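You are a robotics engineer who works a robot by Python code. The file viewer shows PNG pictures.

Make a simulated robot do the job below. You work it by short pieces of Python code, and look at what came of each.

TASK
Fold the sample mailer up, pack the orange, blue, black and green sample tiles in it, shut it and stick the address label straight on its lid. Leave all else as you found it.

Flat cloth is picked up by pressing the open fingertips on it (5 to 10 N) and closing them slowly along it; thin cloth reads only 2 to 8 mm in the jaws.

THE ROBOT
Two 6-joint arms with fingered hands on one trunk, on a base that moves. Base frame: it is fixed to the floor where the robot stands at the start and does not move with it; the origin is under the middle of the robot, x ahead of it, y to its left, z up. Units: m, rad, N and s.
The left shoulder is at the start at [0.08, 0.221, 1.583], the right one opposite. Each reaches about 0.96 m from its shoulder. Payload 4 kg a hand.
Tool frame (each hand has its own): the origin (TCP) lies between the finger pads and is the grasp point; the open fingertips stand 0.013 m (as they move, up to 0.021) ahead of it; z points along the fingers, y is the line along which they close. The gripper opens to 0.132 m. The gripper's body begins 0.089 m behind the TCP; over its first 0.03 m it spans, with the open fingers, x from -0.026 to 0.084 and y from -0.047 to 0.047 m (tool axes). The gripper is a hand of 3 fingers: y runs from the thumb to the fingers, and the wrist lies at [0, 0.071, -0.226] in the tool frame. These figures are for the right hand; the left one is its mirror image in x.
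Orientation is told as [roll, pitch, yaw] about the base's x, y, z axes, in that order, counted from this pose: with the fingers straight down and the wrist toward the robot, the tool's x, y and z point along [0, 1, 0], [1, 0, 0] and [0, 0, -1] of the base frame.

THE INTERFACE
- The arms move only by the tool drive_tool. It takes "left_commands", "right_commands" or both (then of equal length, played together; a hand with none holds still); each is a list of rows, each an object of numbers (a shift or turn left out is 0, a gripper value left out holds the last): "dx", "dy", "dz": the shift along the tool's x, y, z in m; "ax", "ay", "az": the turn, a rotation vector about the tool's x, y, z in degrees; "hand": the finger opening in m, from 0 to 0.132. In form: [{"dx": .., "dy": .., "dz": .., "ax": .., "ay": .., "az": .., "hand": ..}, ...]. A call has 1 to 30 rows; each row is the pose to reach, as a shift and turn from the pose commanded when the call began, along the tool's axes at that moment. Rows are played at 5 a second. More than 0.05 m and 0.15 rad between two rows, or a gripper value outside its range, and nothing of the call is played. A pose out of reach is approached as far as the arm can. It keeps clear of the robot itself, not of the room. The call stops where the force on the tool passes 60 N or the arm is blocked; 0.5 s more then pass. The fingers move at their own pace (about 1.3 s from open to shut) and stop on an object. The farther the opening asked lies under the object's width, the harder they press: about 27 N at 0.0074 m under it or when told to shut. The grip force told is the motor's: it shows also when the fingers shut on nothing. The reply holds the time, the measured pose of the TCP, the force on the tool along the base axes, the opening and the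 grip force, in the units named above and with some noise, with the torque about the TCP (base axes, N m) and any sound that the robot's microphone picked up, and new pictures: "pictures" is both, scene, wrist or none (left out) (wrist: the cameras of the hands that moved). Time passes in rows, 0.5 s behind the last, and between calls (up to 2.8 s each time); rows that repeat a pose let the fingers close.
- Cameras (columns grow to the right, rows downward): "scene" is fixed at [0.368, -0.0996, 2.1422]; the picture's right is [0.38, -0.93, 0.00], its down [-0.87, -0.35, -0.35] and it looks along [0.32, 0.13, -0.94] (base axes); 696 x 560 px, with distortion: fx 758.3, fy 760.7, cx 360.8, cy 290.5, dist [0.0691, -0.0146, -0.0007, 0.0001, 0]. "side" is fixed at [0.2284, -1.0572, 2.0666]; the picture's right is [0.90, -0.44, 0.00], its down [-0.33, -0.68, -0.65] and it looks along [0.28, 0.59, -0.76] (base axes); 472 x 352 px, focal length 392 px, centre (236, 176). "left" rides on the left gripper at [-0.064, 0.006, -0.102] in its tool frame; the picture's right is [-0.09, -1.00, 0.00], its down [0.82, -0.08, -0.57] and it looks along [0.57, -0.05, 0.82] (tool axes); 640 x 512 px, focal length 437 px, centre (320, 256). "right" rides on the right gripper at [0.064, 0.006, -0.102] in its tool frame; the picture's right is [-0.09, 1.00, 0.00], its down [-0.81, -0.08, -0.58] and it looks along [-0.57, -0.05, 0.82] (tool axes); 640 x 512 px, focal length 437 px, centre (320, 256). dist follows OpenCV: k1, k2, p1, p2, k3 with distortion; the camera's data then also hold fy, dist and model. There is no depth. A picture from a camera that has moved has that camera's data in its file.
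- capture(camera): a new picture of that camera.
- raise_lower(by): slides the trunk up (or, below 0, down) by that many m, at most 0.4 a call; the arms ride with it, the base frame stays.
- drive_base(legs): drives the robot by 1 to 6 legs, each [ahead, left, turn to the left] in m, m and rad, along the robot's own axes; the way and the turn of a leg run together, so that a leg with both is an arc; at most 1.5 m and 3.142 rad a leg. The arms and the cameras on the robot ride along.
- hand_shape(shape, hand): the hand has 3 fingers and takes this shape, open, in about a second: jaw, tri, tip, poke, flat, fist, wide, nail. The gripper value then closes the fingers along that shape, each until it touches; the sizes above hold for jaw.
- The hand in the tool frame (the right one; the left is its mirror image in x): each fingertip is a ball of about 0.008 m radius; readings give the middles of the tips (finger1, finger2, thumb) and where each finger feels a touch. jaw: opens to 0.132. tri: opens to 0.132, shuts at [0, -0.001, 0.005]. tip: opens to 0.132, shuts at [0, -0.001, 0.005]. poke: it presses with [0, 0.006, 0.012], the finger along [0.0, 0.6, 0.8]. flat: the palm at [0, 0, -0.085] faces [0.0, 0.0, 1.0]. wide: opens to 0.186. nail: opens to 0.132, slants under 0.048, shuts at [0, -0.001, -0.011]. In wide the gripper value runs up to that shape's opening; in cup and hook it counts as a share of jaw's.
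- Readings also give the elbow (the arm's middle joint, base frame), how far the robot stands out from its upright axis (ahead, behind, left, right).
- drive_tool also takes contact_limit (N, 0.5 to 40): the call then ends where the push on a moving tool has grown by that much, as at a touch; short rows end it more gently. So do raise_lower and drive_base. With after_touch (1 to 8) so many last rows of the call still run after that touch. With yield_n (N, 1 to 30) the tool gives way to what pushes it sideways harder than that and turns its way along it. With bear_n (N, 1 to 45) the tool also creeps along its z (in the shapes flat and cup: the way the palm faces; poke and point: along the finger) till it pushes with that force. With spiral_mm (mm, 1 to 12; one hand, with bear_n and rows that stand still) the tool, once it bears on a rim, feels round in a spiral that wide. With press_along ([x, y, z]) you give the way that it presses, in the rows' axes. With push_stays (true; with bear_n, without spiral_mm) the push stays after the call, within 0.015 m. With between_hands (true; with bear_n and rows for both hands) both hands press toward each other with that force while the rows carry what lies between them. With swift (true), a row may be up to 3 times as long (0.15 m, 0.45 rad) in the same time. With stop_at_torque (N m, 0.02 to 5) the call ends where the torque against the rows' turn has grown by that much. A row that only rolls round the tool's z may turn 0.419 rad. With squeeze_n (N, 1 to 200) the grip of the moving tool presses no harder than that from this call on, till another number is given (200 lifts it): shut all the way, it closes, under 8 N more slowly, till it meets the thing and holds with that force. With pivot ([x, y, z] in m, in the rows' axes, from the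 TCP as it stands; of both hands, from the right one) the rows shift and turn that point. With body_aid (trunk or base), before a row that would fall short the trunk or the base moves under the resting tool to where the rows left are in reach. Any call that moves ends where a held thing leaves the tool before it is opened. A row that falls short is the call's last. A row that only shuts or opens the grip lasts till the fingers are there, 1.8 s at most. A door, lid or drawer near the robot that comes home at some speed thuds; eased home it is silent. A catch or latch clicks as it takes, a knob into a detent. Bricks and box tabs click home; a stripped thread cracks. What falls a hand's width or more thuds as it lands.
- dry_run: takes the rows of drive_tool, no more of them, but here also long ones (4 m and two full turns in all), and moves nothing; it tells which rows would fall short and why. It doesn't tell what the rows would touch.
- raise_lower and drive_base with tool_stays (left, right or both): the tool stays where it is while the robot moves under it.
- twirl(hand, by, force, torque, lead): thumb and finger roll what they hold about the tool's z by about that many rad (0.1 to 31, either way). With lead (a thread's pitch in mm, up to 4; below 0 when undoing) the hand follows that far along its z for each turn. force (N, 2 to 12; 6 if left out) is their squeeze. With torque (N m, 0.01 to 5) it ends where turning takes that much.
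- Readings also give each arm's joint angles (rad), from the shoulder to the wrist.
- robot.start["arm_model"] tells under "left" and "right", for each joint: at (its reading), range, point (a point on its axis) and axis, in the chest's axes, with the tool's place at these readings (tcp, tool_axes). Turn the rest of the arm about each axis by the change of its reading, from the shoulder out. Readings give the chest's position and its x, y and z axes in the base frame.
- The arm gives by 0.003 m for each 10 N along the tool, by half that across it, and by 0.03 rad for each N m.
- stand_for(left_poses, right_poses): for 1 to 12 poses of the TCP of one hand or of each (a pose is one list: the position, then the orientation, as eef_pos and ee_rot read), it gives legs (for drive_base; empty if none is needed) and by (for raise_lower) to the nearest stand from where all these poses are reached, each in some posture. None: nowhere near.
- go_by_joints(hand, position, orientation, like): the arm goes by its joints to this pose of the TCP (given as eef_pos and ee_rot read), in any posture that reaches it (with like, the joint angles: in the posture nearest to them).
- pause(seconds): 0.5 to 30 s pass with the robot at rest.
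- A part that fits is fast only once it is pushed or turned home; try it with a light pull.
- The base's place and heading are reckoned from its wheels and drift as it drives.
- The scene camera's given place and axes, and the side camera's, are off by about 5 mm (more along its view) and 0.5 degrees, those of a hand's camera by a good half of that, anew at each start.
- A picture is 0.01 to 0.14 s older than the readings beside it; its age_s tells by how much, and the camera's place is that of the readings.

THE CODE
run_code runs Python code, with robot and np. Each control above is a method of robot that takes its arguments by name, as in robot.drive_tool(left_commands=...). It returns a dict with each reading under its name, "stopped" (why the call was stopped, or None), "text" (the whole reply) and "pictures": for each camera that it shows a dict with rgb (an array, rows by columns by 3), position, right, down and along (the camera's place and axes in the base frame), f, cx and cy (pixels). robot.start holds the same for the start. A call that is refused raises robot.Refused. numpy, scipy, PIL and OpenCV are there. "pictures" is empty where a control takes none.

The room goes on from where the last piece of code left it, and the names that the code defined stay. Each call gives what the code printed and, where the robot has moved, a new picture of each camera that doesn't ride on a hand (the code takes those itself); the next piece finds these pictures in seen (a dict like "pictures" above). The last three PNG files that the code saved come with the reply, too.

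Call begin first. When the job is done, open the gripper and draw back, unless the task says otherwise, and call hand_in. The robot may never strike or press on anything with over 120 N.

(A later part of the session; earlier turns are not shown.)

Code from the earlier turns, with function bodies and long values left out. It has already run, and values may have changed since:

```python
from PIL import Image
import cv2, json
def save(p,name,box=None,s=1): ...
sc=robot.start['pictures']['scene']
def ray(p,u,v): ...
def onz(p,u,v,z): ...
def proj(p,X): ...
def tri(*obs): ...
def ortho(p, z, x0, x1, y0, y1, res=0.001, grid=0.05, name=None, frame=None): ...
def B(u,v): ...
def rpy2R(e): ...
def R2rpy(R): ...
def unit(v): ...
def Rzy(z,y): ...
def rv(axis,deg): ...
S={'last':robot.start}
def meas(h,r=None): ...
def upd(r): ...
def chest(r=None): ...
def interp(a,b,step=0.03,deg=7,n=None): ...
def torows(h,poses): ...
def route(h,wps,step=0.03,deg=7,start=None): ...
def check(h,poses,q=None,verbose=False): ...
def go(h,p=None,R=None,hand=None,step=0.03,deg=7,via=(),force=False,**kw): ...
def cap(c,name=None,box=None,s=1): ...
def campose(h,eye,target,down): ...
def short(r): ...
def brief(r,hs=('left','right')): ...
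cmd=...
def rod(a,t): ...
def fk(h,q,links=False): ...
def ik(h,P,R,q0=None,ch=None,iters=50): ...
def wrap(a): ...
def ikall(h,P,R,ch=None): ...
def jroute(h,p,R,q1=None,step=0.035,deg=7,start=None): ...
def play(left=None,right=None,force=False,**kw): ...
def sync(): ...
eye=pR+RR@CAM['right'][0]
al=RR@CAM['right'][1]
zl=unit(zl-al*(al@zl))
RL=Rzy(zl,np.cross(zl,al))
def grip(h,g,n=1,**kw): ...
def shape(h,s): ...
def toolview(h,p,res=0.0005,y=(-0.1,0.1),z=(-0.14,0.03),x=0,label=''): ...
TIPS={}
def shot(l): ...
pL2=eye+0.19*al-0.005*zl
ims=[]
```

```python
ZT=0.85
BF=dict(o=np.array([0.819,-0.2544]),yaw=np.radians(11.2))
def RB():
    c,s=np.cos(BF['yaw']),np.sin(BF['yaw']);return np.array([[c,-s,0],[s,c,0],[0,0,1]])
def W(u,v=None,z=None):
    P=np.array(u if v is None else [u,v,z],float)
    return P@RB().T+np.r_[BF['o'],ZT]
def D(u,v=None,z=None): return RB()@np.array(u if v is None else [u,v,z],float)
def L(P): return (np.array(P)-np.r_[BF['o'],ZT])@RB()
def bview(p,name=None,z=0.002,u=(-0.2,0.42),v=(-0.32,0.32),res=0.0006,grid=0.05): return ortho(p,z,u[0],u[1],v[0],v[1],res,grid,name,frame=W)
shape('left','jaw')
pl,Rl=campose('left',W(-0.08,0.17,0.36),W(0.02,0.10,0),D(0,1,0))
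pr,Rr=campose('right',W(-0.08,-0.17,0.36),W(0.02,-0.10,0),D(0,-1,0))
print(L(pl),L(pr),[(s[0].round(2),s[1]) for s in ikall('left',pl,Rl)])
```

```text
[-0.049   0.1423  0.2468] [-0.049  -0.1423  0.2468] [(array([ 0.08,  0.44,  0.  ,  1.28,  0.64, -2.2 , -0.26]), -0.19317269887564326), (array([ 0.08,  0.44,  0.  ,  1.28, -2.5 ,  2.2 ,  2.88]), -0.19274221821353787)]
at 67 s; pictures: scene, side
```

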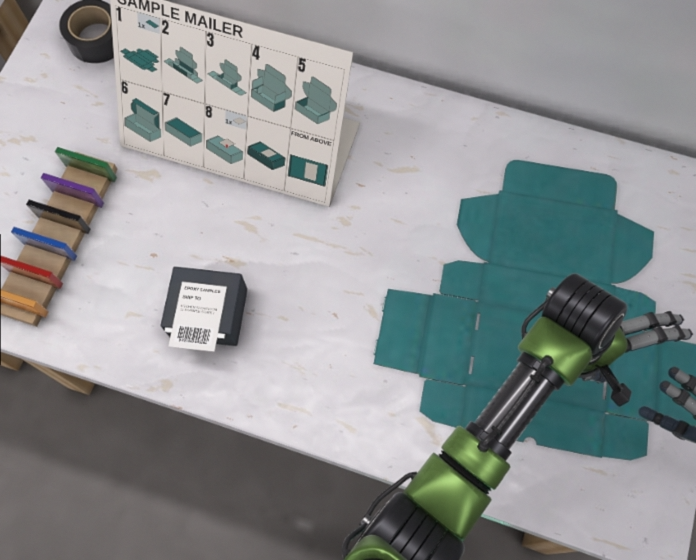

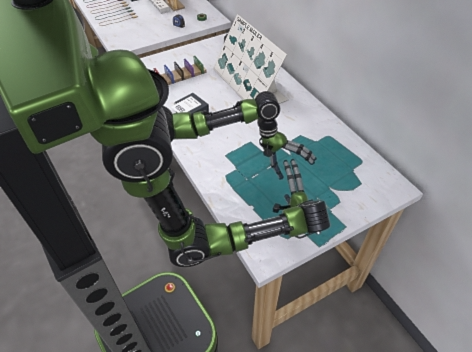

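```python
def bestcam(h,eye,tg,minz=0.06,angs=range(0,360,15),q0=None):
    best=None;q0=np.array(S['last'][h+'_joint angles']) if q0 is None else q0
    al=unit(np.array(tg)-np.array(eye));e1=unit(np.cross(al,[0.3,0.2,1]));e2=np.cross(al,e1)
    for a in angs:
        p,R=campose(h,eye,tg,e1*np.cos(np.radians(a))+e2*np.sin(np.radians(a)))
        low=min((p+R@np.array(t))[2] for t in[(0,0.084,0.013),(0,-0.084,0.013),(0,0.07,-0.226)])-ZT
        if low<minz: continue
        for q,m in ikall(h,p,R):
            if m<0.08: continue
            c=np.abs(q-q0).sum()-2*min(m,0.3)
            if best is None or c<best[0]: best=(c,p,R,q)
    return best
bl=bestcam('left',W(-0.06,0.17,0.36),W(0.02,0.08,0));br=bestcam('right',W(-0.06,-0.17,0.36),W(0.02,-0.08,0))
print(L(bl[1]),bl[3],L(br[1]),br[3])
r=play(left=jroute('left',bl[1],bl[2],bl[3]))
r=play(right=jroute('right',br[1],br[2],br[3]))
upd(robot.pause(seconds=0.5))
il=cap('left');ir=cap('right');bview(il,'a.png');bview(ir,'b.png');save(ir,'c.png',None,1.6)
```

```text
[-0.0308  0.1377  0.2476] [ 0.1148  0.177   0.      1.5432  1.0878 -1.7058  0.525 ] [-0.0296 -0.1394  0.2474] [ 0.2465  0.1444  0.      1.5751  1.1394 -1.6143  0.6782]
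  left p [ 0.7629 -0.1255  1.0964] F [0.9, 0.7, -0.1] gap 0.1313 g 0.0 q [ 0.11  0.17  0.    1.56  1.09 -1.71  0.53] err [ 0.8 -0.2 -1.2]
   left joints allow a turn about the tool's z of [3.491, -2.094]
  right p [ 0.8144 -0.3984  1.0982] F [0.4, 0.0, -0.2] gap 0.1321 g 0.1 q [ 0.25  0.13  0.    1.61  1.14 -1.62  0.68] err [-2.6 -1.5  0.8]
   right joints allow a turn about the tool's z of [1.92, -3.84]
at 76 s; pictures: scene, side, a.png, b.png, c.png
```

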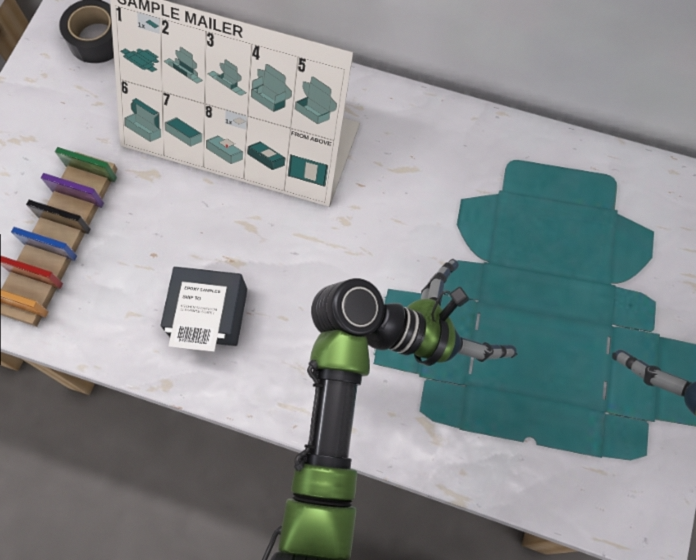

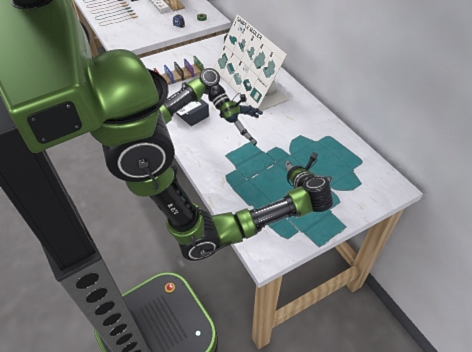

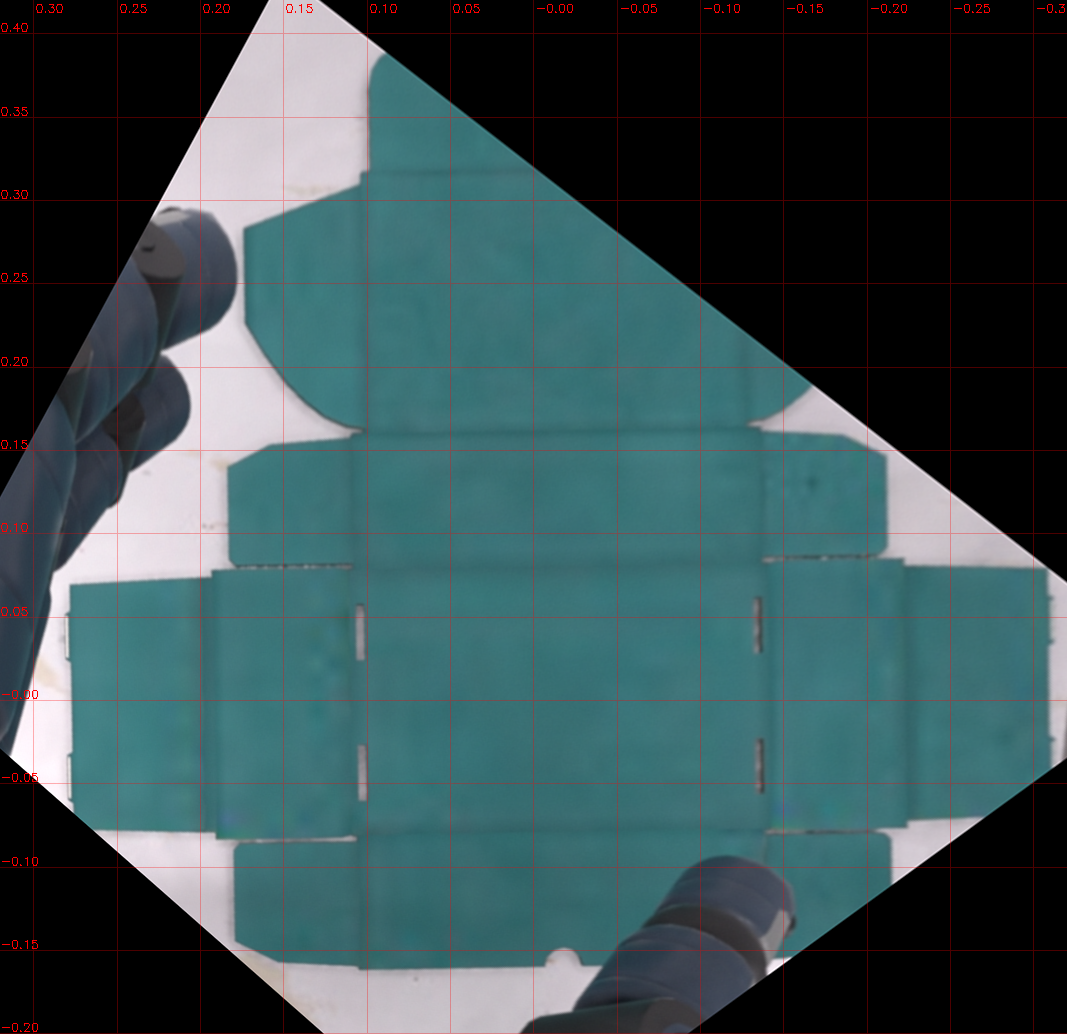

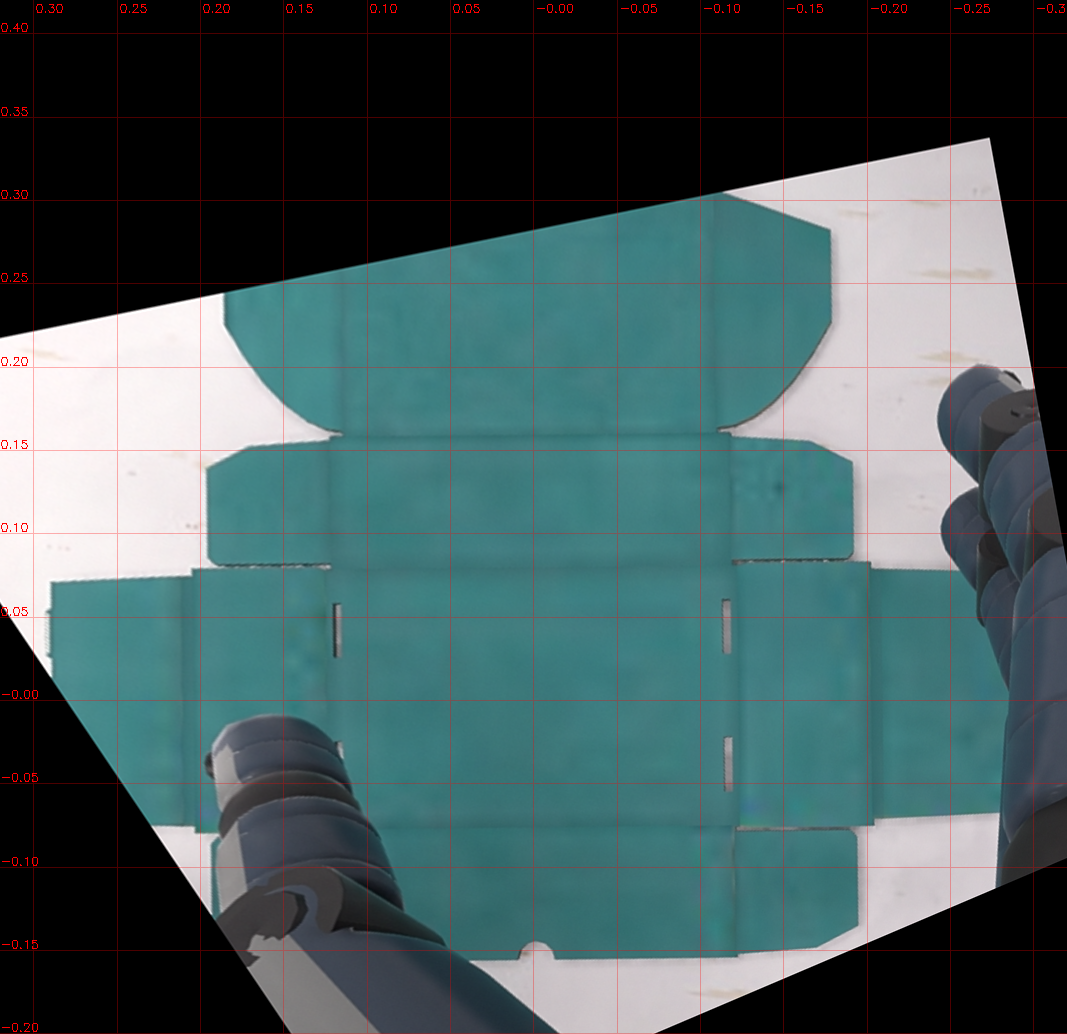

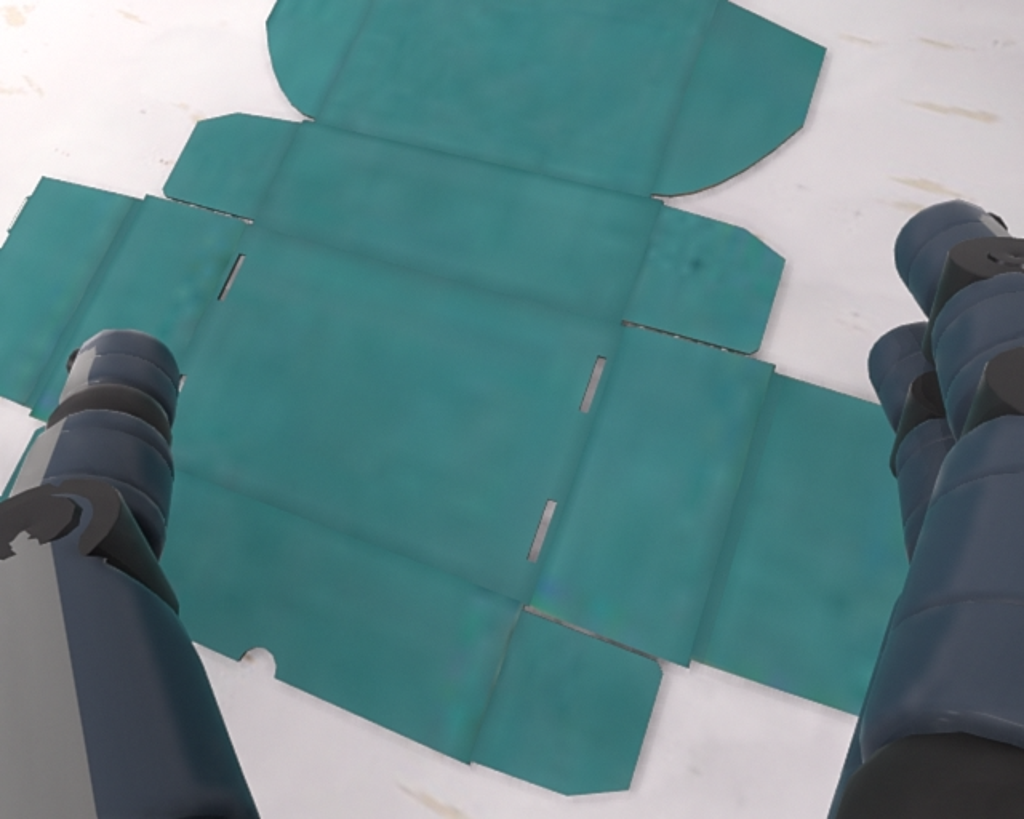

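```python
CAL=[('left',il,meas('left')),('right',ir,meas('right'))]
def RH(z,y): return Rzy(D(z),D(y))
def tips(h,r=None):
    r=r or S['last'];p,R=meas(h,r);return L(p+np.array(r[h+'_fingertips'])@R.T)
def touch(h,d,dist,lim=3,step=0.002,**kw):
    p,R=cmd[h];d=unit(D(d));n=int(np.ceil(dist/step))
    return play(**{h:[(p+d*dist*(i+1)/n,R) for i in range(n)]},contact_limit=lim,**kw)
def jgo(h,p,R,g=None,**kw):
    ps=jroute(h,p,R)
    if g is not None: ps=[x+(g,) for x in ps]
    return play(**{h:ps},**kw)
grip('left',0.004,quiet=True);grip('right',0.004,quiet=True)
Rl=RH([0.15,-0.2,-1],[0.3,1,0]);Rr=RH([0.35,0,-1],[1,0,0])
print(ikall('left',W(0.02,0.08,0.05),Rl),ikall('right',W(-0.19,-0.08,0.05),Rr))
jgo('left',W(0.02,0.08,0.05),Rl)
r=touch('left',[0,0,-1],0.055);print(tips('left'),r['left_fingertips'])
jgo('right',W(-0.19,-0.10,0.05),Rr)
r=touch('right',[0,0,-1],0.055);print(tips('right'),r['right_fingertips'])
print(r['text'])
```

```text
[] [(array([-0.2574,  0.0329,  0.    ,  1.4367,  0.0819, -1.8225,  0.2292]), 0.1846692322065706), (array([-0.2574,  0.0329,  0.    ,  1.4367, -3.0597,  1.8225, -2.9124]), -0.1973339439107753)]
Traceback (most recent call last):
  File "code18", line 16, in <module>
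    jgo('left',W(0.02,0.08,0.05),Rl)
    ~~~^^^^^^^^^^^^^^^^^^^^^^^^^^^^^
  File "code18", line 10, in jgo
    ps=jroute(h,p,R)
  File "code11", line 45, in jroute
    if not sol: raise Exception('no ik %s'%[(s[0].round(2),round(s[1],2)) for s in ikall(h,p,R)])
                ^^^^^^^^^^^^^^^^^^^^^^^^^^^^^^^^^^^^^^^^^^^^^^^^^^^^^^^^^^^^^^^^^^^^^^^^^^^^^^^^^
Exception: no ik []
at 86 s; pictures: scene, side
```

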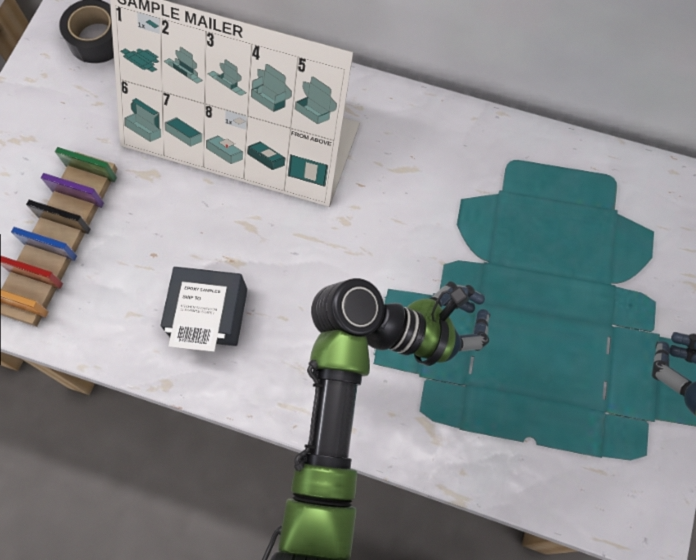

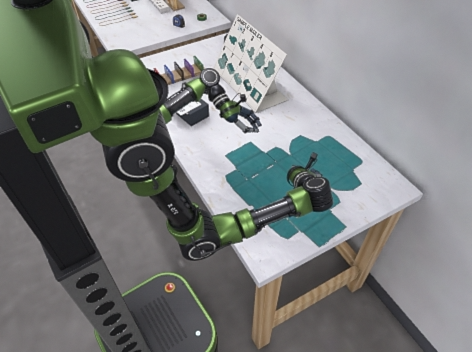

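```python
def trunk(by,**kw):
    r=upd(robot.raise_lower(by=by,**kw));sync();print(r['chest position'],r['stopped']);return r
trunk(-0.12)
print(ikall('left',W(0.02,0.08,0.05),Rl),ikall('right',W(-0.19,-0.1,0.05),Rr))
jgo('left',W(0.02,0.08,0.05),Rl)
r=touch('left',[0,0,-1],0.055);print(tips('left'),r['left_fingertips'])
jgo('right',W(-0.19,-0.10,0.05),Rr)
r=touch('right',[0,0,-1],0.055);print(tips('right'),r['right_fingertips'])
print(r['text'])
```

```text
[0.1788, -0.3221, 1.4618] None
[(array([-0.1183,  0.5723,  0.    ,  0.938 ,  0.8609, -1.5051,  1.285 ]), 0.5020724813104291), (array([-0.1183,  0.5723,  0.    ,  0.938 , -2.2807,  1.5051, -1.8566]), 0.5020724813104289)] [(array([-0.2029,  0.0064,  0.    ,  1.817 ,  0.0737, -2.179 ,  0.1998]), -0.1719105616321941), (array([-0.2029,  0.0064,  0.    ,  1.817 , -3.0679,  2.179 , -2.9418]), -0.2055813425816866)]
  left p [ 0.8235 -0.171   0.901 ] F [-1.3, -0.4, -0.6] gap 0.0032 g 0.1 q [-0.11  0.56  0.    0.96  0.87 -1.51  1.29] err [0.4 1.  1. ]
   left joints allow a turn about the tool's z of [4.538, -1.396]
  left p [ 0.8239 -0.1716  0.8822] F [0.6, 0.5, 0.2] gap 0.0033 g 0.1 q [-0.11  0.57  0.    0.88  0.87 -1.47  1.24] err [0. 0. 0.]
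   left_touch [None, [0.0159, 0.0092, 0.0153], None]
   left joints allow a turn about the tool's z of [1.047, -1.396]
   stopped in row 12 (left hand) the force on the tool changed by as much as was asked; the commanded pose now lies on the row's line, as far along as the tool got
  STOPPED stopped in row 12 (left hand): the force on the tool changed by as much as was asked; the commanded pose now lies on the row's line, as far along as the tool got
[[0.0364 0.0852 0.0286]
 [0.0136 0.0911 0.0233]
 [0.0173 0.0691 0.0308]] [[-0.0124, 0.01, 0.0048], [0.0117, 0.0092, 0.0054], [0.0005, -0.0114, 0.003]]
Traceback (most recent call last):
  File "code19", line 8, in <module>
    jgo('right',W(-0.19,-0.10,0.05),Rr)
    ~~~^^^^^^^^^^^^^^^^^^^^^^^^^^^^^^^^
  File "code18", line 10, in jgo
    ps=jroute(h,p,R)
  File "code11", line 45, in jroute
    if not sol: raise Exception('no ik %s'%[(s[0].round(2),round(s[1],2)) for s in ikall(h,p,R)])
                ^^^^^^^^^^^^^^^^^^^^^^^^^^^^^^^^^^^^^^^^^^^^^^^^^^^^^^^^^^^^^^^^^^^^^^^^^^^^^^^^^
Exception: no ik [(array([-0.2 ,  0.01,  0.  ,  1.81,  0.07, -2.18,  0.2 ]), -0.17), (array([-0.2 ,  0.01,  0.  ,  1.81, -3.07,  2.18, -2.94]), -0.21)]
at 93 s; pictures: scene, side
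```

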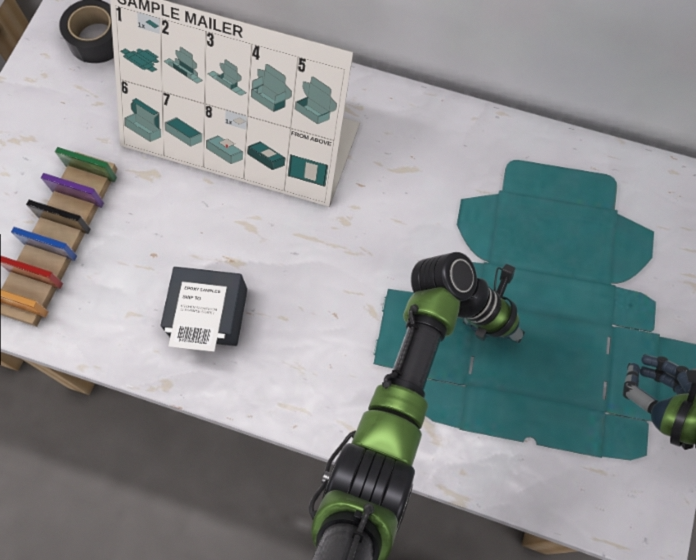

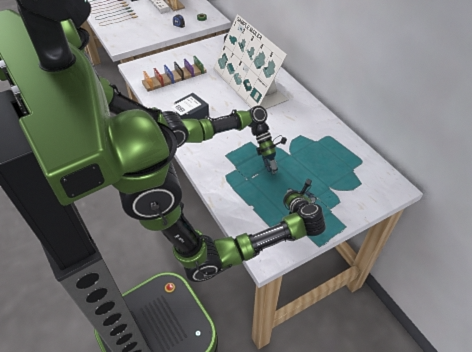

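```python
def tpts(h,r=None):
    r=r or S['last'];p,R=meas(h,r);return [None if t is None else L(p+R@np.array(t)).round(4) for t in r.get(h+'_touch',[None]*3)]
print(tpts('left'))
Rr=RH([0.6,0,-1],[1,0,0])
jgo('right',W(-0.19,-0.10,0.06),Rr)
r=touch('right',[0,0,-1],0.055,lim=2);print(tips('right'),r['right_fingertips'],tpts('right'),tpts('left'))
```

```text
[None, array([0.0111, 0.0903, 0.0129]), None]
  right p [ 0.653  -0.3898  0.9114] F [0.5, -0.5, -0.2] gap 0.0038 g 0.0 q [-0.23 -0.12  0.    1.96  0.04 -2.    0.21] err [ 1.  -0.4  1.4]
   right joints allow a turn about the tool's z of [2.618, -3.142]
  right p [ 0.6529 -0.3896  0.8779] F [0.5, 0.4, 0.6] gap 0.0038 g 0.1 q [-0.23 -0.13  0.    1.88  0.04 -1.9   0.21] err [0. 0. 0.]
   right_touch [None, None, [-0.0012, -0.0112, 0.0148]]
   right joints allow a turn about the tool's z of [2.618, -3.142]
   stopped in row 19 (right hand) the force on the tool changed by as much as was asked; the commanded pose now lies on the row's line, as far along as the tool got
  STOPPED stopped in row 19 (right hand): the force on the tool changed by as much as was asked; the commanded pose now lies on the row's line, as far along as the tool got
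[[-0.1781 -0.0885  0.0292]
 [-0.1776 -0.1134  0.0283]
 [-0.1958 -0.0999  0.019 ]] [[0.0119, 0.0102, 0.0046], [-0.013, 0.0102, 0.0056], [0.0004, -0.0102, 0.0042]] [None, None, array([-0.1912, -0.1015,  0.0094])] [None, None, None]
at 100 s; pictures: scene, side
```

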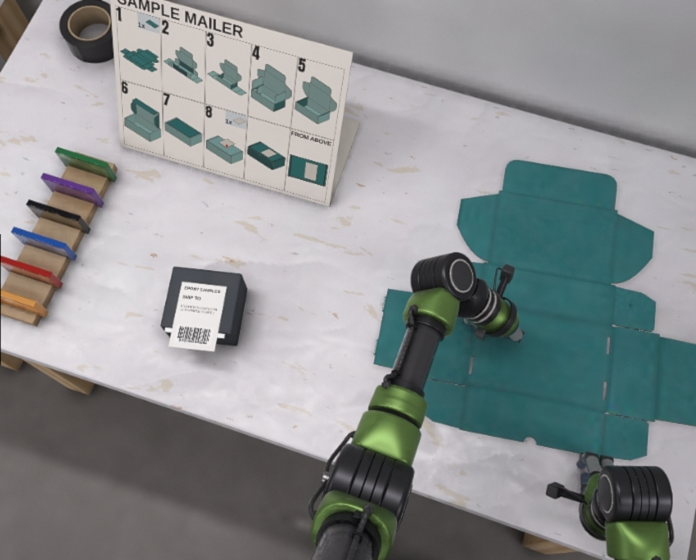

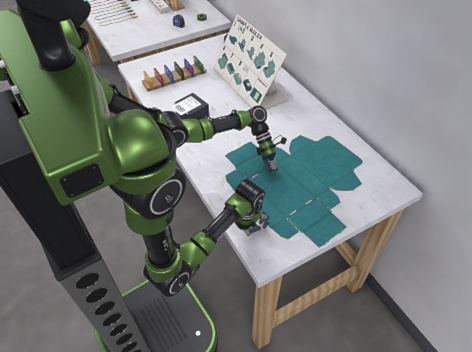

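```python
ZT=0.860
il2=cap('left');ir2=cap('right')
a=bview(il,None,res=0.0008);b=bview(ir,None,res=0.0008);c=bview(sc,None,res=0.0008);d=bview(ir2,None,res=0.0008)
Image.fromarray(np.vstack([np.hstack([a,b]),np.hstack([c,d])])).save('a.png')
save(il2,'b.png',None,1.5);save(ir2,'c.png',None,1.5)
```

```text
at 100 s; pictures: a.png, b.png, c.png
```

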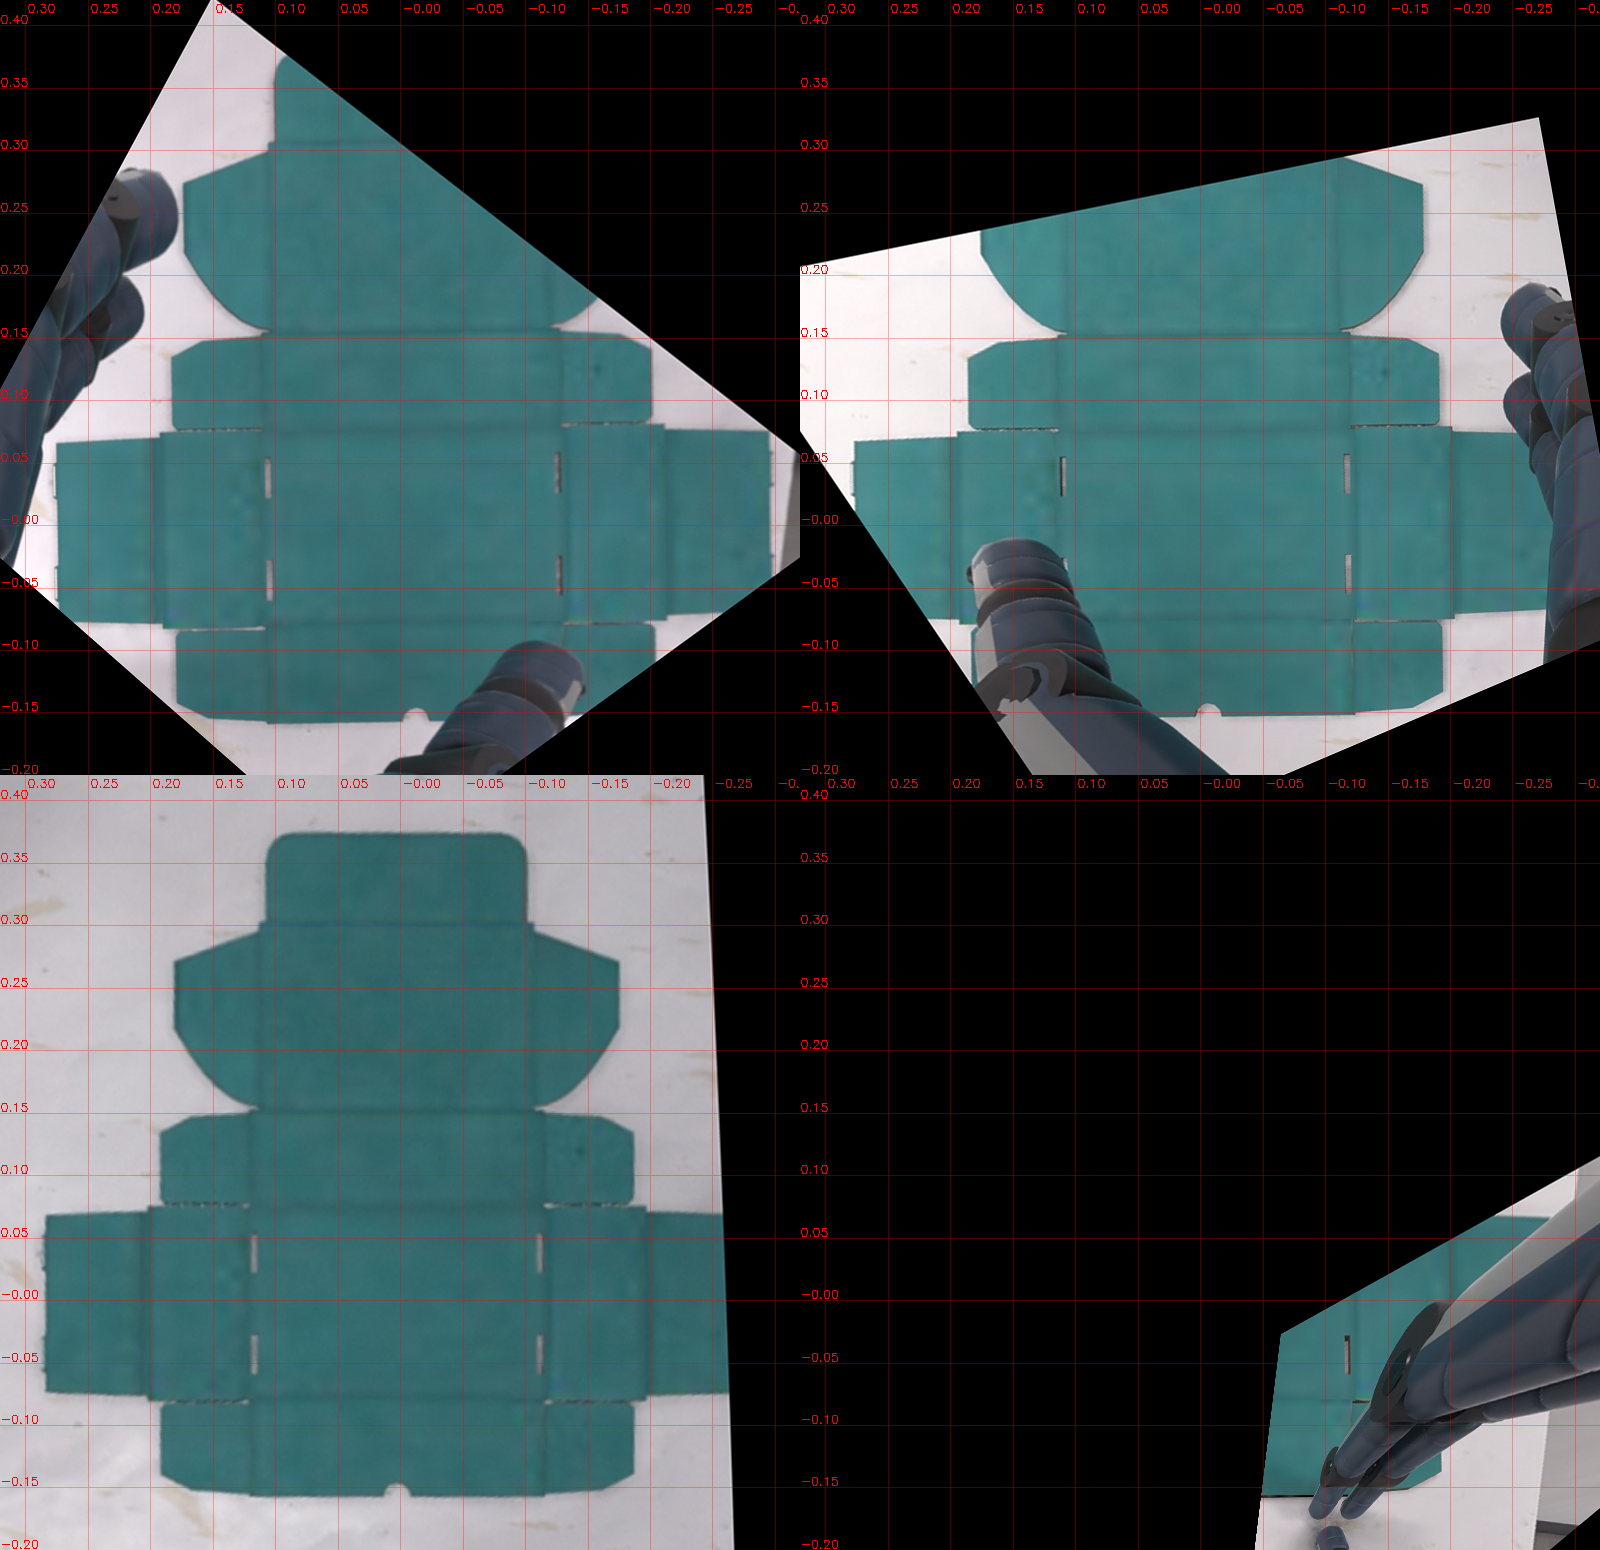

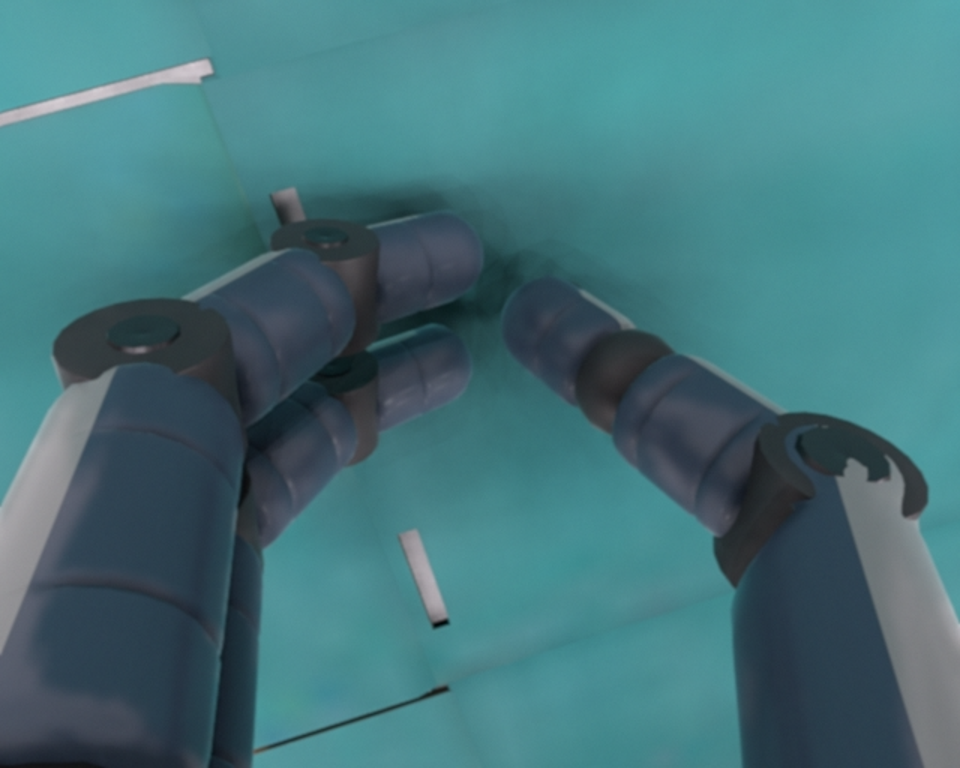

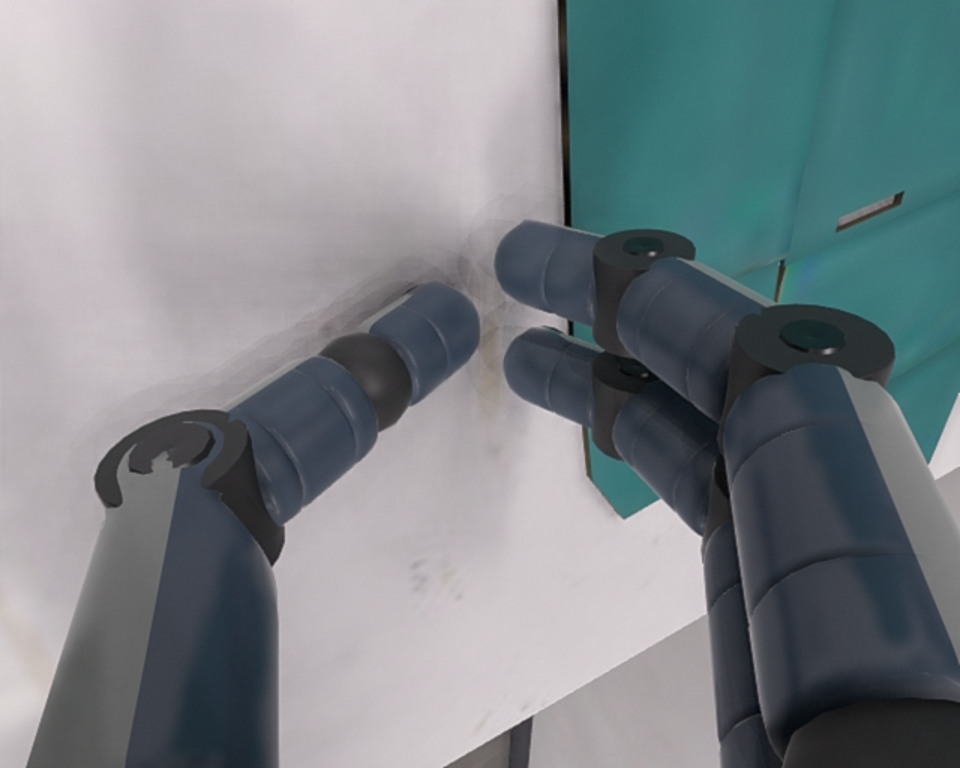

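```python
CAL+=[]
go('left',cmd['left'][0]+[0,0,0.06],quiet=True);go('right',cmd['right'][0]+[0.02,0,0.02],RH([0.8,0,-1],[1,0,0]),quiet=True)
go('right',cmd['right'][0]+[0.05,0,0.05],RH([1.2,0,-1],[1,0,0]),quiet=True)
grip('left',0.132,quiet=True);grip('right',0.132,quiet=True)
PARK={'left':(W(-0.08,0.33,0.24),RH([1,0,-0.5],[0,0,1])),'right':(W(-0.08,-0.33,0.24),RH([1,0,-0.5],[0,0,1]))}
def park(h,**kw):
    ps=jroute(h,*PARK[h]);return play(**{h:ps},quiet=True,**kw)
for h,sg in(('right',-1),('left',1)):
    o='left' if h=='right' else 'right'
    park(o)
    for eye,tg,angs in[((-0.12,0.10,0.28),(0,0.05,0),range(0,360,20)),((0.0,0.22,0.25),(0.02,0.05,0),range(0,360,20)),((-0.1,-0.06,0.24),(0.0,0.08,0),range(0,360,20)),((0.06,0.12,0.22),(0.0,0.08,0),range(0,360,20)),((-0.2,0.05,0.2),(0.0,0.05,0),range(0,360,20))]:
        m=np.array([1,sg,1])
        b=bestcam(h,W(np.array(eye)*m),W(np.array(tg)*m),0.05,angs)
        if b is None: print('none',h,eye);continue
        ps=jroute(h,b[1],b[2],b[3])
        low=min(min((p+R@np.array(t))[2] for t in[(0,0.084,0.013),(0,-0.084,0.013)]) for p,R in ps)-ZT
        if low<0.03: print('low',low);continue
        play(**{h:ps},quiet=True);upd(robot.pause(seconds=0.5))
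        CAL.append((h,cap(h),meas(h)));print(h,eye,b[3].round(2))
ims=[cv2.resize(c[1]['rgb'],(400,320)) for c in CAL];ims+=[ims[0]*0]*(-len(ims)%4)
Image.fromarray(np.vstack([np.hstack(ims[i:i+4]) for i in range(0,len(ims),4)])).save('a.png')
```

```text
low 0.01637894196688494
low 0.006308210988520413
low 0.025000923265111274
low 0.006536586117756871
low 0.009496660231741783
left (-0.12, 0.1, 0.28) [-0.05  0.08  0.    1.84  0.96 -1.71  0.49]
left (0.0, 0.22, 0.25) [ 0.17  0.24  0.    1.43  1.44 -1.52  0.88]
left (-0.1, -0.06, 0.24) [-0.52  0.28  0.    1.69  0.21 -1.74  0.94]
left (0.06, 0.12, 0.22) [-0.02  0.53  0.    1.11  1.04 -1.67  1.05]
left (-0.2, 0.05, 0.2) [-0.24 -0.14  0.    1.9   0.62 -1.35  0.15]
at 128 s; pictures: scene, side, a.png
```

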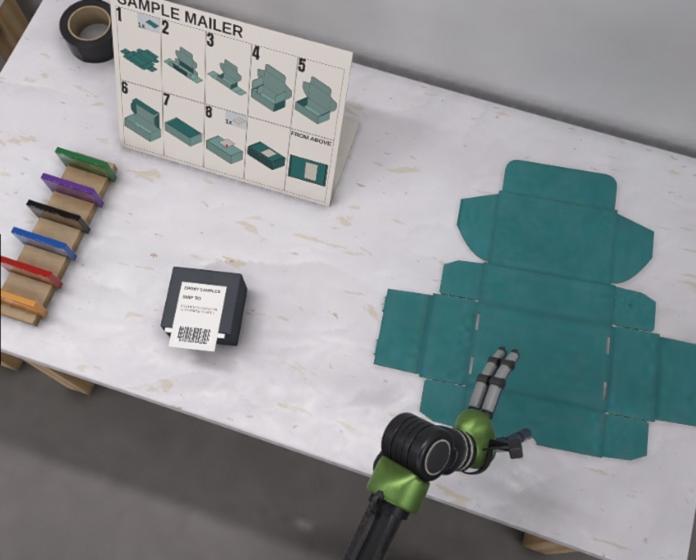

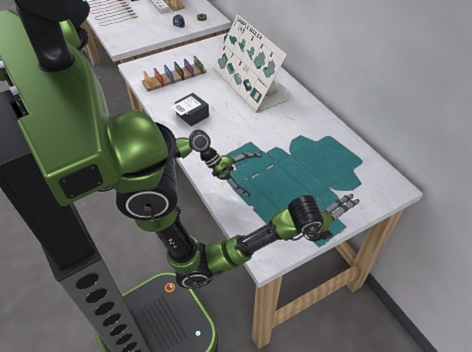

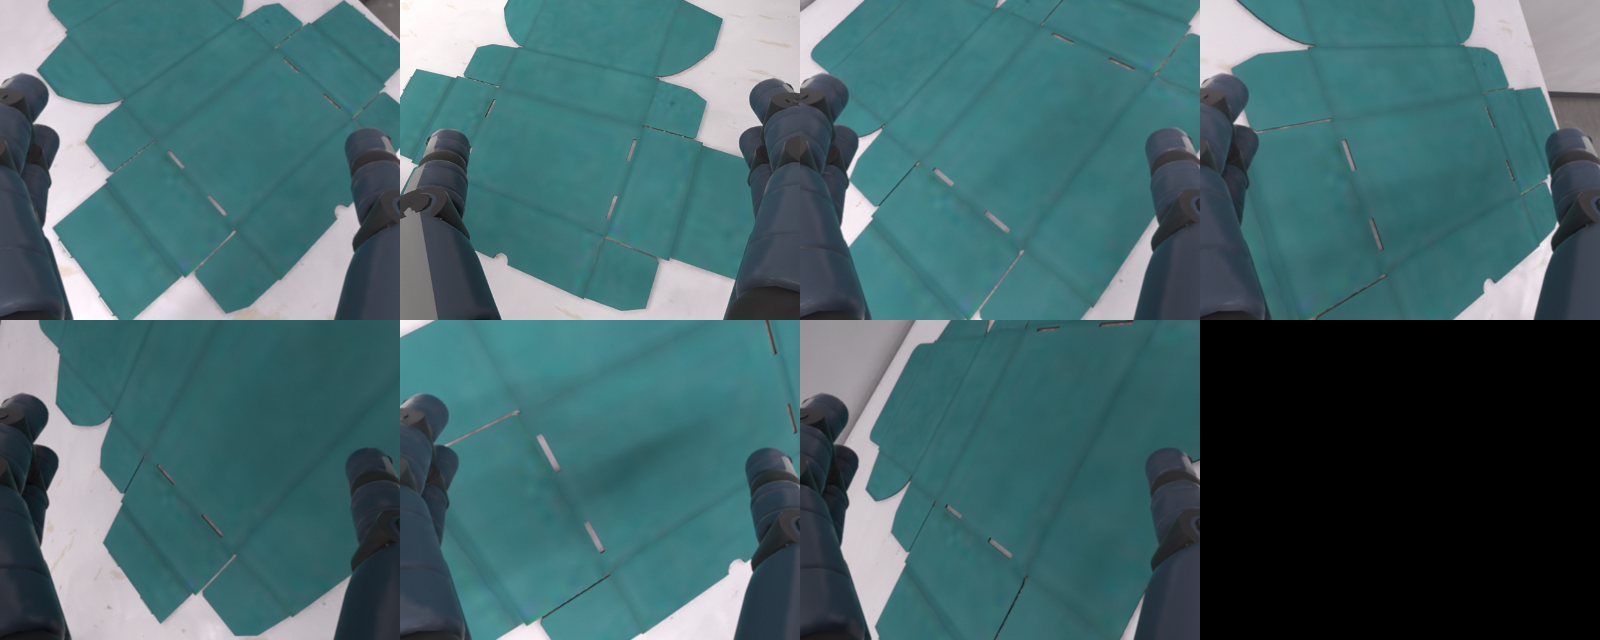

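```python
# ---- hand model (y,z joints in the tool frame)
FJ={'jaw':{0.0:([(-.029,-.088),(-.038,-.041),(-.013,-.016),(-.005,.002)],[(.031,-.091),(.037,-.041),(.02,-.009),(.005,.004)]),
 0.004:([(-.029,-.088),(-.042,-.042),(-.021,-.014),(-.0105,.004)],[(.031,-.091),(.041,-.042),(.028,-.009),(.010,.005)]),
 0.06:([(-.029,-.088),(-.060,-.050),(-.047,-.016),(-.039,.004)],[(.031,-.091),(.059,-.048),(.054,-.013),(.038,.005)]),
 0.132:([(-.029,-.088),(-.060,-.050),(-.068,-.016),(-.075,.004)],[(.031,-.091),(.062,-.050),(.074,-.017),(.074,.005)])}}
FJ['nail']={0.0:([(-.029,-.088),(-.05,-.043),(-.02,-.026),(0,-.016)],[(.031,-.091),(.048,-.043),(.024,-.016),(.002,-.0135)]),
 0.02:([(-.029,-.088),(-.061,-.049),(-.031,-.028),(-.018,-.0127)],[(.031,-.091),(.058,-.048),(.04,-.018),(.0175,-.012)]),
 0.045:([(-.029,-.088),(-.068,-.056),(-.044,-.03),(-.031,-.0116)],[(.031,-.091),(.067,-.054),(.054,-.021),(.031,-.011)]),
 0.06:FJ['jaw'][0.06],0.132:FJ['jaw'][0.132]}
def fj(g,sh='jaw'):
    T=FJ.get(sh,FJ['jaw']);ks=sorted(T);A=np.array([T[k] for k in ks])
    g=min(max(g,0),ks[-1]);i=min(max(np.searchsorted(ks,g)-1,0),len(ks)-2);t=(g-ks[i])/(ks[i+1]-ks[i]);return A[i]*(1-t)+A[i+1]*t
def hmodel(h,g,sh='jaw'):
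    J=fj(g,sh);out=[];nm=[];sx=1 if h=='right' else -1
    for name,x,j in(('th',0,J[0]),('f1',0.012*sx,J[1]),('f2',-0.012*sx,J[1])):
        for s in range(3):
            for t in np.linspace(0,1,5)[:4]:
                y,z=j[s]*(1-t)+j[s+1]*t;out.append((x,y,z,0.0105 if s==0 else 0.009));nm.append(name+str(s))
        out.append((x,j[3][0],j[3][1],0.008));nm.append(name+'tip')
    for c in[(0,-.018,-.118,.030),(0,.018,-.118,.030),(0,0,-.135,.034),(0,.0257,-.172,.036),(0,.05,-.2,.04),(0,.071,-.226,.055)]: out.append(c);nm.append('body')
    for c in[(.07*sx,.006,-.112,.022),(.045*sx,.006,-.125,.012)]: out.append(c);nm.append('cam')
    return np.array(out),nm
def hworld(h,p,R,g,sh='jaw'):
    M,nm=hmodel(h,g,sh);return L(p+M[:,:3]@R.T),M[:,3],nm
# ---- mailer model: name:(parent,hinge point,outward dir,polygon)
def mir(P): return [(u,-v) for u,v in P]
UB,VB,HT=0.0765,0.1205,0.0785
PAN={'base':(None,None,None,[(-UB,-VB),(UB,-VB),(UB,VB),(-UB,VB)]),
'front':('base',(-UB,0),(-1,0),[(-UB,-.118),(-UB,.118),(-.155,.118),(-.155,-.118)]),
'back':('base',(UB,0),(1,0),[(UB,-.118),(UB,.118),(.154,.118),(.154,-.118)]),
'lid':('back',(.154,0),(1,0),[(.154,-.11),(.154,.11),(.303,.11),(.303,-.11)]),
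'tuck':('lid',(.303,0),(1,0),[(.303,-.104),(.303,.104),(.358,.104),(.371,.099),(.376,.086),(.376,-.086),(.371,-.099),(.358,-.104)])}
for s,n in((1,'L'),(-1,'R')):
    f=(lambda P:P) if s>0 else mir
    e=[(.080,.118),(.080,.187),(.084,.19),(.137,.19),(.149,.165),(.152,.118)]
    PAN['eb'+n]=('back',(0,.118*s),(0,s),f(e));PAN['ef'+n]=('front',(0,.118*s),(0,s),f([(-u,v) for u,v in e]))
    PAN['side'+n]=('base',(0,VB*s),(0,s),f([(-.078,VB),(.078,VB),(.078,.199),(-.078,.199)]))
    PAN['top'+n]=('side'+n,(0,.199*s),(0,s),f([(-.074,.199),(.074,.199),(.074,.205),(-.074,.205)]))
    PAN['in'+n]=('top'+n,(0,.205*s),(0,s),f([(-.074,.205),(.074,.205),(.071,.282),(-.071,.282)]))
    PAN['wing'+n]=('lid',(0,.11*s),(0,s),f([(.157,.11),(.162,.127),(.175,.147),(.195,.164),(.22,.178),(.273,.178),(.298,.11)]))
ANG={k:0. for k in PAN}
def ptf(name,A=None):
    A=A or ANG;par,hp,od,poly=PAN[name]
    if par is None: return np.eye(3),np.array([0,0,0.001])
    R,t=ptf(par,A);Q=rod(np.cross(np.r_[od,0],[0,0,1]),np.radians(A[name]));hp=np.r_[hp,0]
    return R@Q,t+R@(hp-Q@hp)
def ppt(name,u,v,n=0,A=None):
    R,t=ptf(name,A);return R@np.array([u,v,n])+t
def ppoly(name,A=None):
    R,t=ptf(name,A);return np.c_[np.array(PAN[name][3]),np.zeros(len(PAN[name][3]))]@R.T+t
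def pdist(name,X,A=None):
    R,t=ptf(name,A);Y=(X-t)@R;P=np.array(PAN[name][3]);Q=np.roll(P,-1,0);E=Q-P
    d=Y[:,None,:2]-P[None];tt=np.clip((d*E).sum(2)/(E*E).sum(1),0,1);de=np.linalg.norm(d-tt[...,None]*E,axis=2).min(1)
    cr=E[None,:,0]*d[...,1]-E[None,:,1]*d[...,0];ins=(cr>=0).all(1)|(cr<=0).all(1)
    return np.hypot(np.where(ins,0,de),Y[:,2])
def clear(h,p,R,g=None,sh=None,A=None,thr=0.004,skip=(),other=None):
    g=S['last'][h+'_finger_gap'] if g is None else g;sh=sh or S['last'][h+'_shape']
    X,rad,nm=hworld(h,p,R,g,sh);out={}
    d=X[:,2]-rad;i=d.argmin()
    if d[i]<thr and 'table' not in skip: out['table']=(nm[i],round(d[i]*1000))
    for k in PAN:
        if k in skip: continue
        d=pdist(k,X,A)-rad-0.001;i=d.argmin()
        if d[i]<thr: out[k]=(nm[i],round(d[i]*1000))
    o='left' if h=='right' else 'right'
    if 'other' not in skip:
        op=other or (cmd[o][0],cmd[o][1],S['last'][o+'_finger_gap'],S['last'][o+'_shape'])
        Y,r2,n2=hworld(o,*op);d=np.linalg.norm(X[:,None]-Y[None],axis=2)-rad[:,None]-r2[None];i,j=np.unravel_index(d.argmin(),d.shape)
        if d[i,j]<thr+0.01: out['other']=(nm[i],n2[j],round(d[i,j]*1000))
    return out
def pclear(h,ps,g=None,**kw):
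    out={};g=S['last'][h+'_finger_gap'] if g is None else g
    for i,x in enumerate(ps):
        if len(x)>2 and x[2] is not None: g=x[2]
        for k,v in clear(h,x[0],x[1],g,**kw).items():
            if k not in out or v[-1]<out[k][-2]: out[k]=v+(i,)
    return out
def overlay(p,A=None,s=1.5,box=None,names=None):
    im=np.ascontiguousarray(p['rgb']).copy()
    x0,y0=(box[0],box[1]) if box else (0,0)
    if box: im=im[box[1]:box[3],box[0]:box[2]]
    im=cv2.resize(im,None,fx=s,fy=s,interpolation=cv2.INTER_CUBIC)
    for k in names or PAN:
        P=ppoly(k,A);P=np.vstack([a+(b-a)*t for a,b in zip(P,np.roll(P,-1,0)) for t in np.linspace(0,1,8)]);Pw=W(P)
        ok=((Pw-p['position'])@p['along'])>0.02;uv=(proj(p,Pw)+0.5-[x0,y0])*s-0.5
        for i in range(len(uv)-1):
            if ok[i] and ok[i+1] and np.abs(uv[i:i+2]).max()<5000: cv2.line(im,tuple(np.round(uv[i]).astype(int)),tuple(np.round(uv[i+1]).astype(int)),(255,60,0),1,cv2.LINE_AA)
    return im
park('left')
h='right';sg=-1
for eye,tg in[((-0.12,0.10,0.28),(0,0.05,0)),((0.0,0.22,0.25),(0.02,0.05,0)),((-0.1,-0.06,0.24),(0.0,0.08,0)),((0.06,0.12,0.22),(0.0,0.08,0)),((-0.2,0.05,0.2),(0.0,0.05,0))]:
    m=np.array([1,sg,1]);b=bestcam(h,W(np.array(eye)*m),W(np.array(tg)*m),0.05,range(0,360,20))
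    if b is None: print('none',h,eye);continue
    ps=jroute(h,b[1],b[2],b[3]);c=pclear(h,ps,thr=0.025)
    if c: print(c);continue
    play(**{h:ps},quiet=True);upd(robot.pause(seconds=0.5))
    CAL.append((h,cap(h),meas(h)));print(h,eye,b[3].round(2))
Image.fromarray(overlay(sc,None,3,(360,140,696,480))).save('a.png')
```

```text
right (-0.12, 0.1, 0.28) [ 0.14  0.02  0.    1.86  1.07 -1.66  0.55]
right (0.0, 0.22, 0.25) [ 0.31  0.32  0.    1.34  1.44 -1.61  0.93]
right (-0.1, -0.06, 0.24) [-0.36  0.18  0.    1.82  0.26 -1.76  0.79]
right (0.06, 0.12, 0.22) [ 0.07  0.48  0.    1.23  0.95 -1.61  1.24]
right (-0.2, 0.05, 0.2) [ 0.04 -0.15  0.    1.89  0.75 -1.52 -0.1 ]
at 147 s; pictures: scene, side, a.png
```

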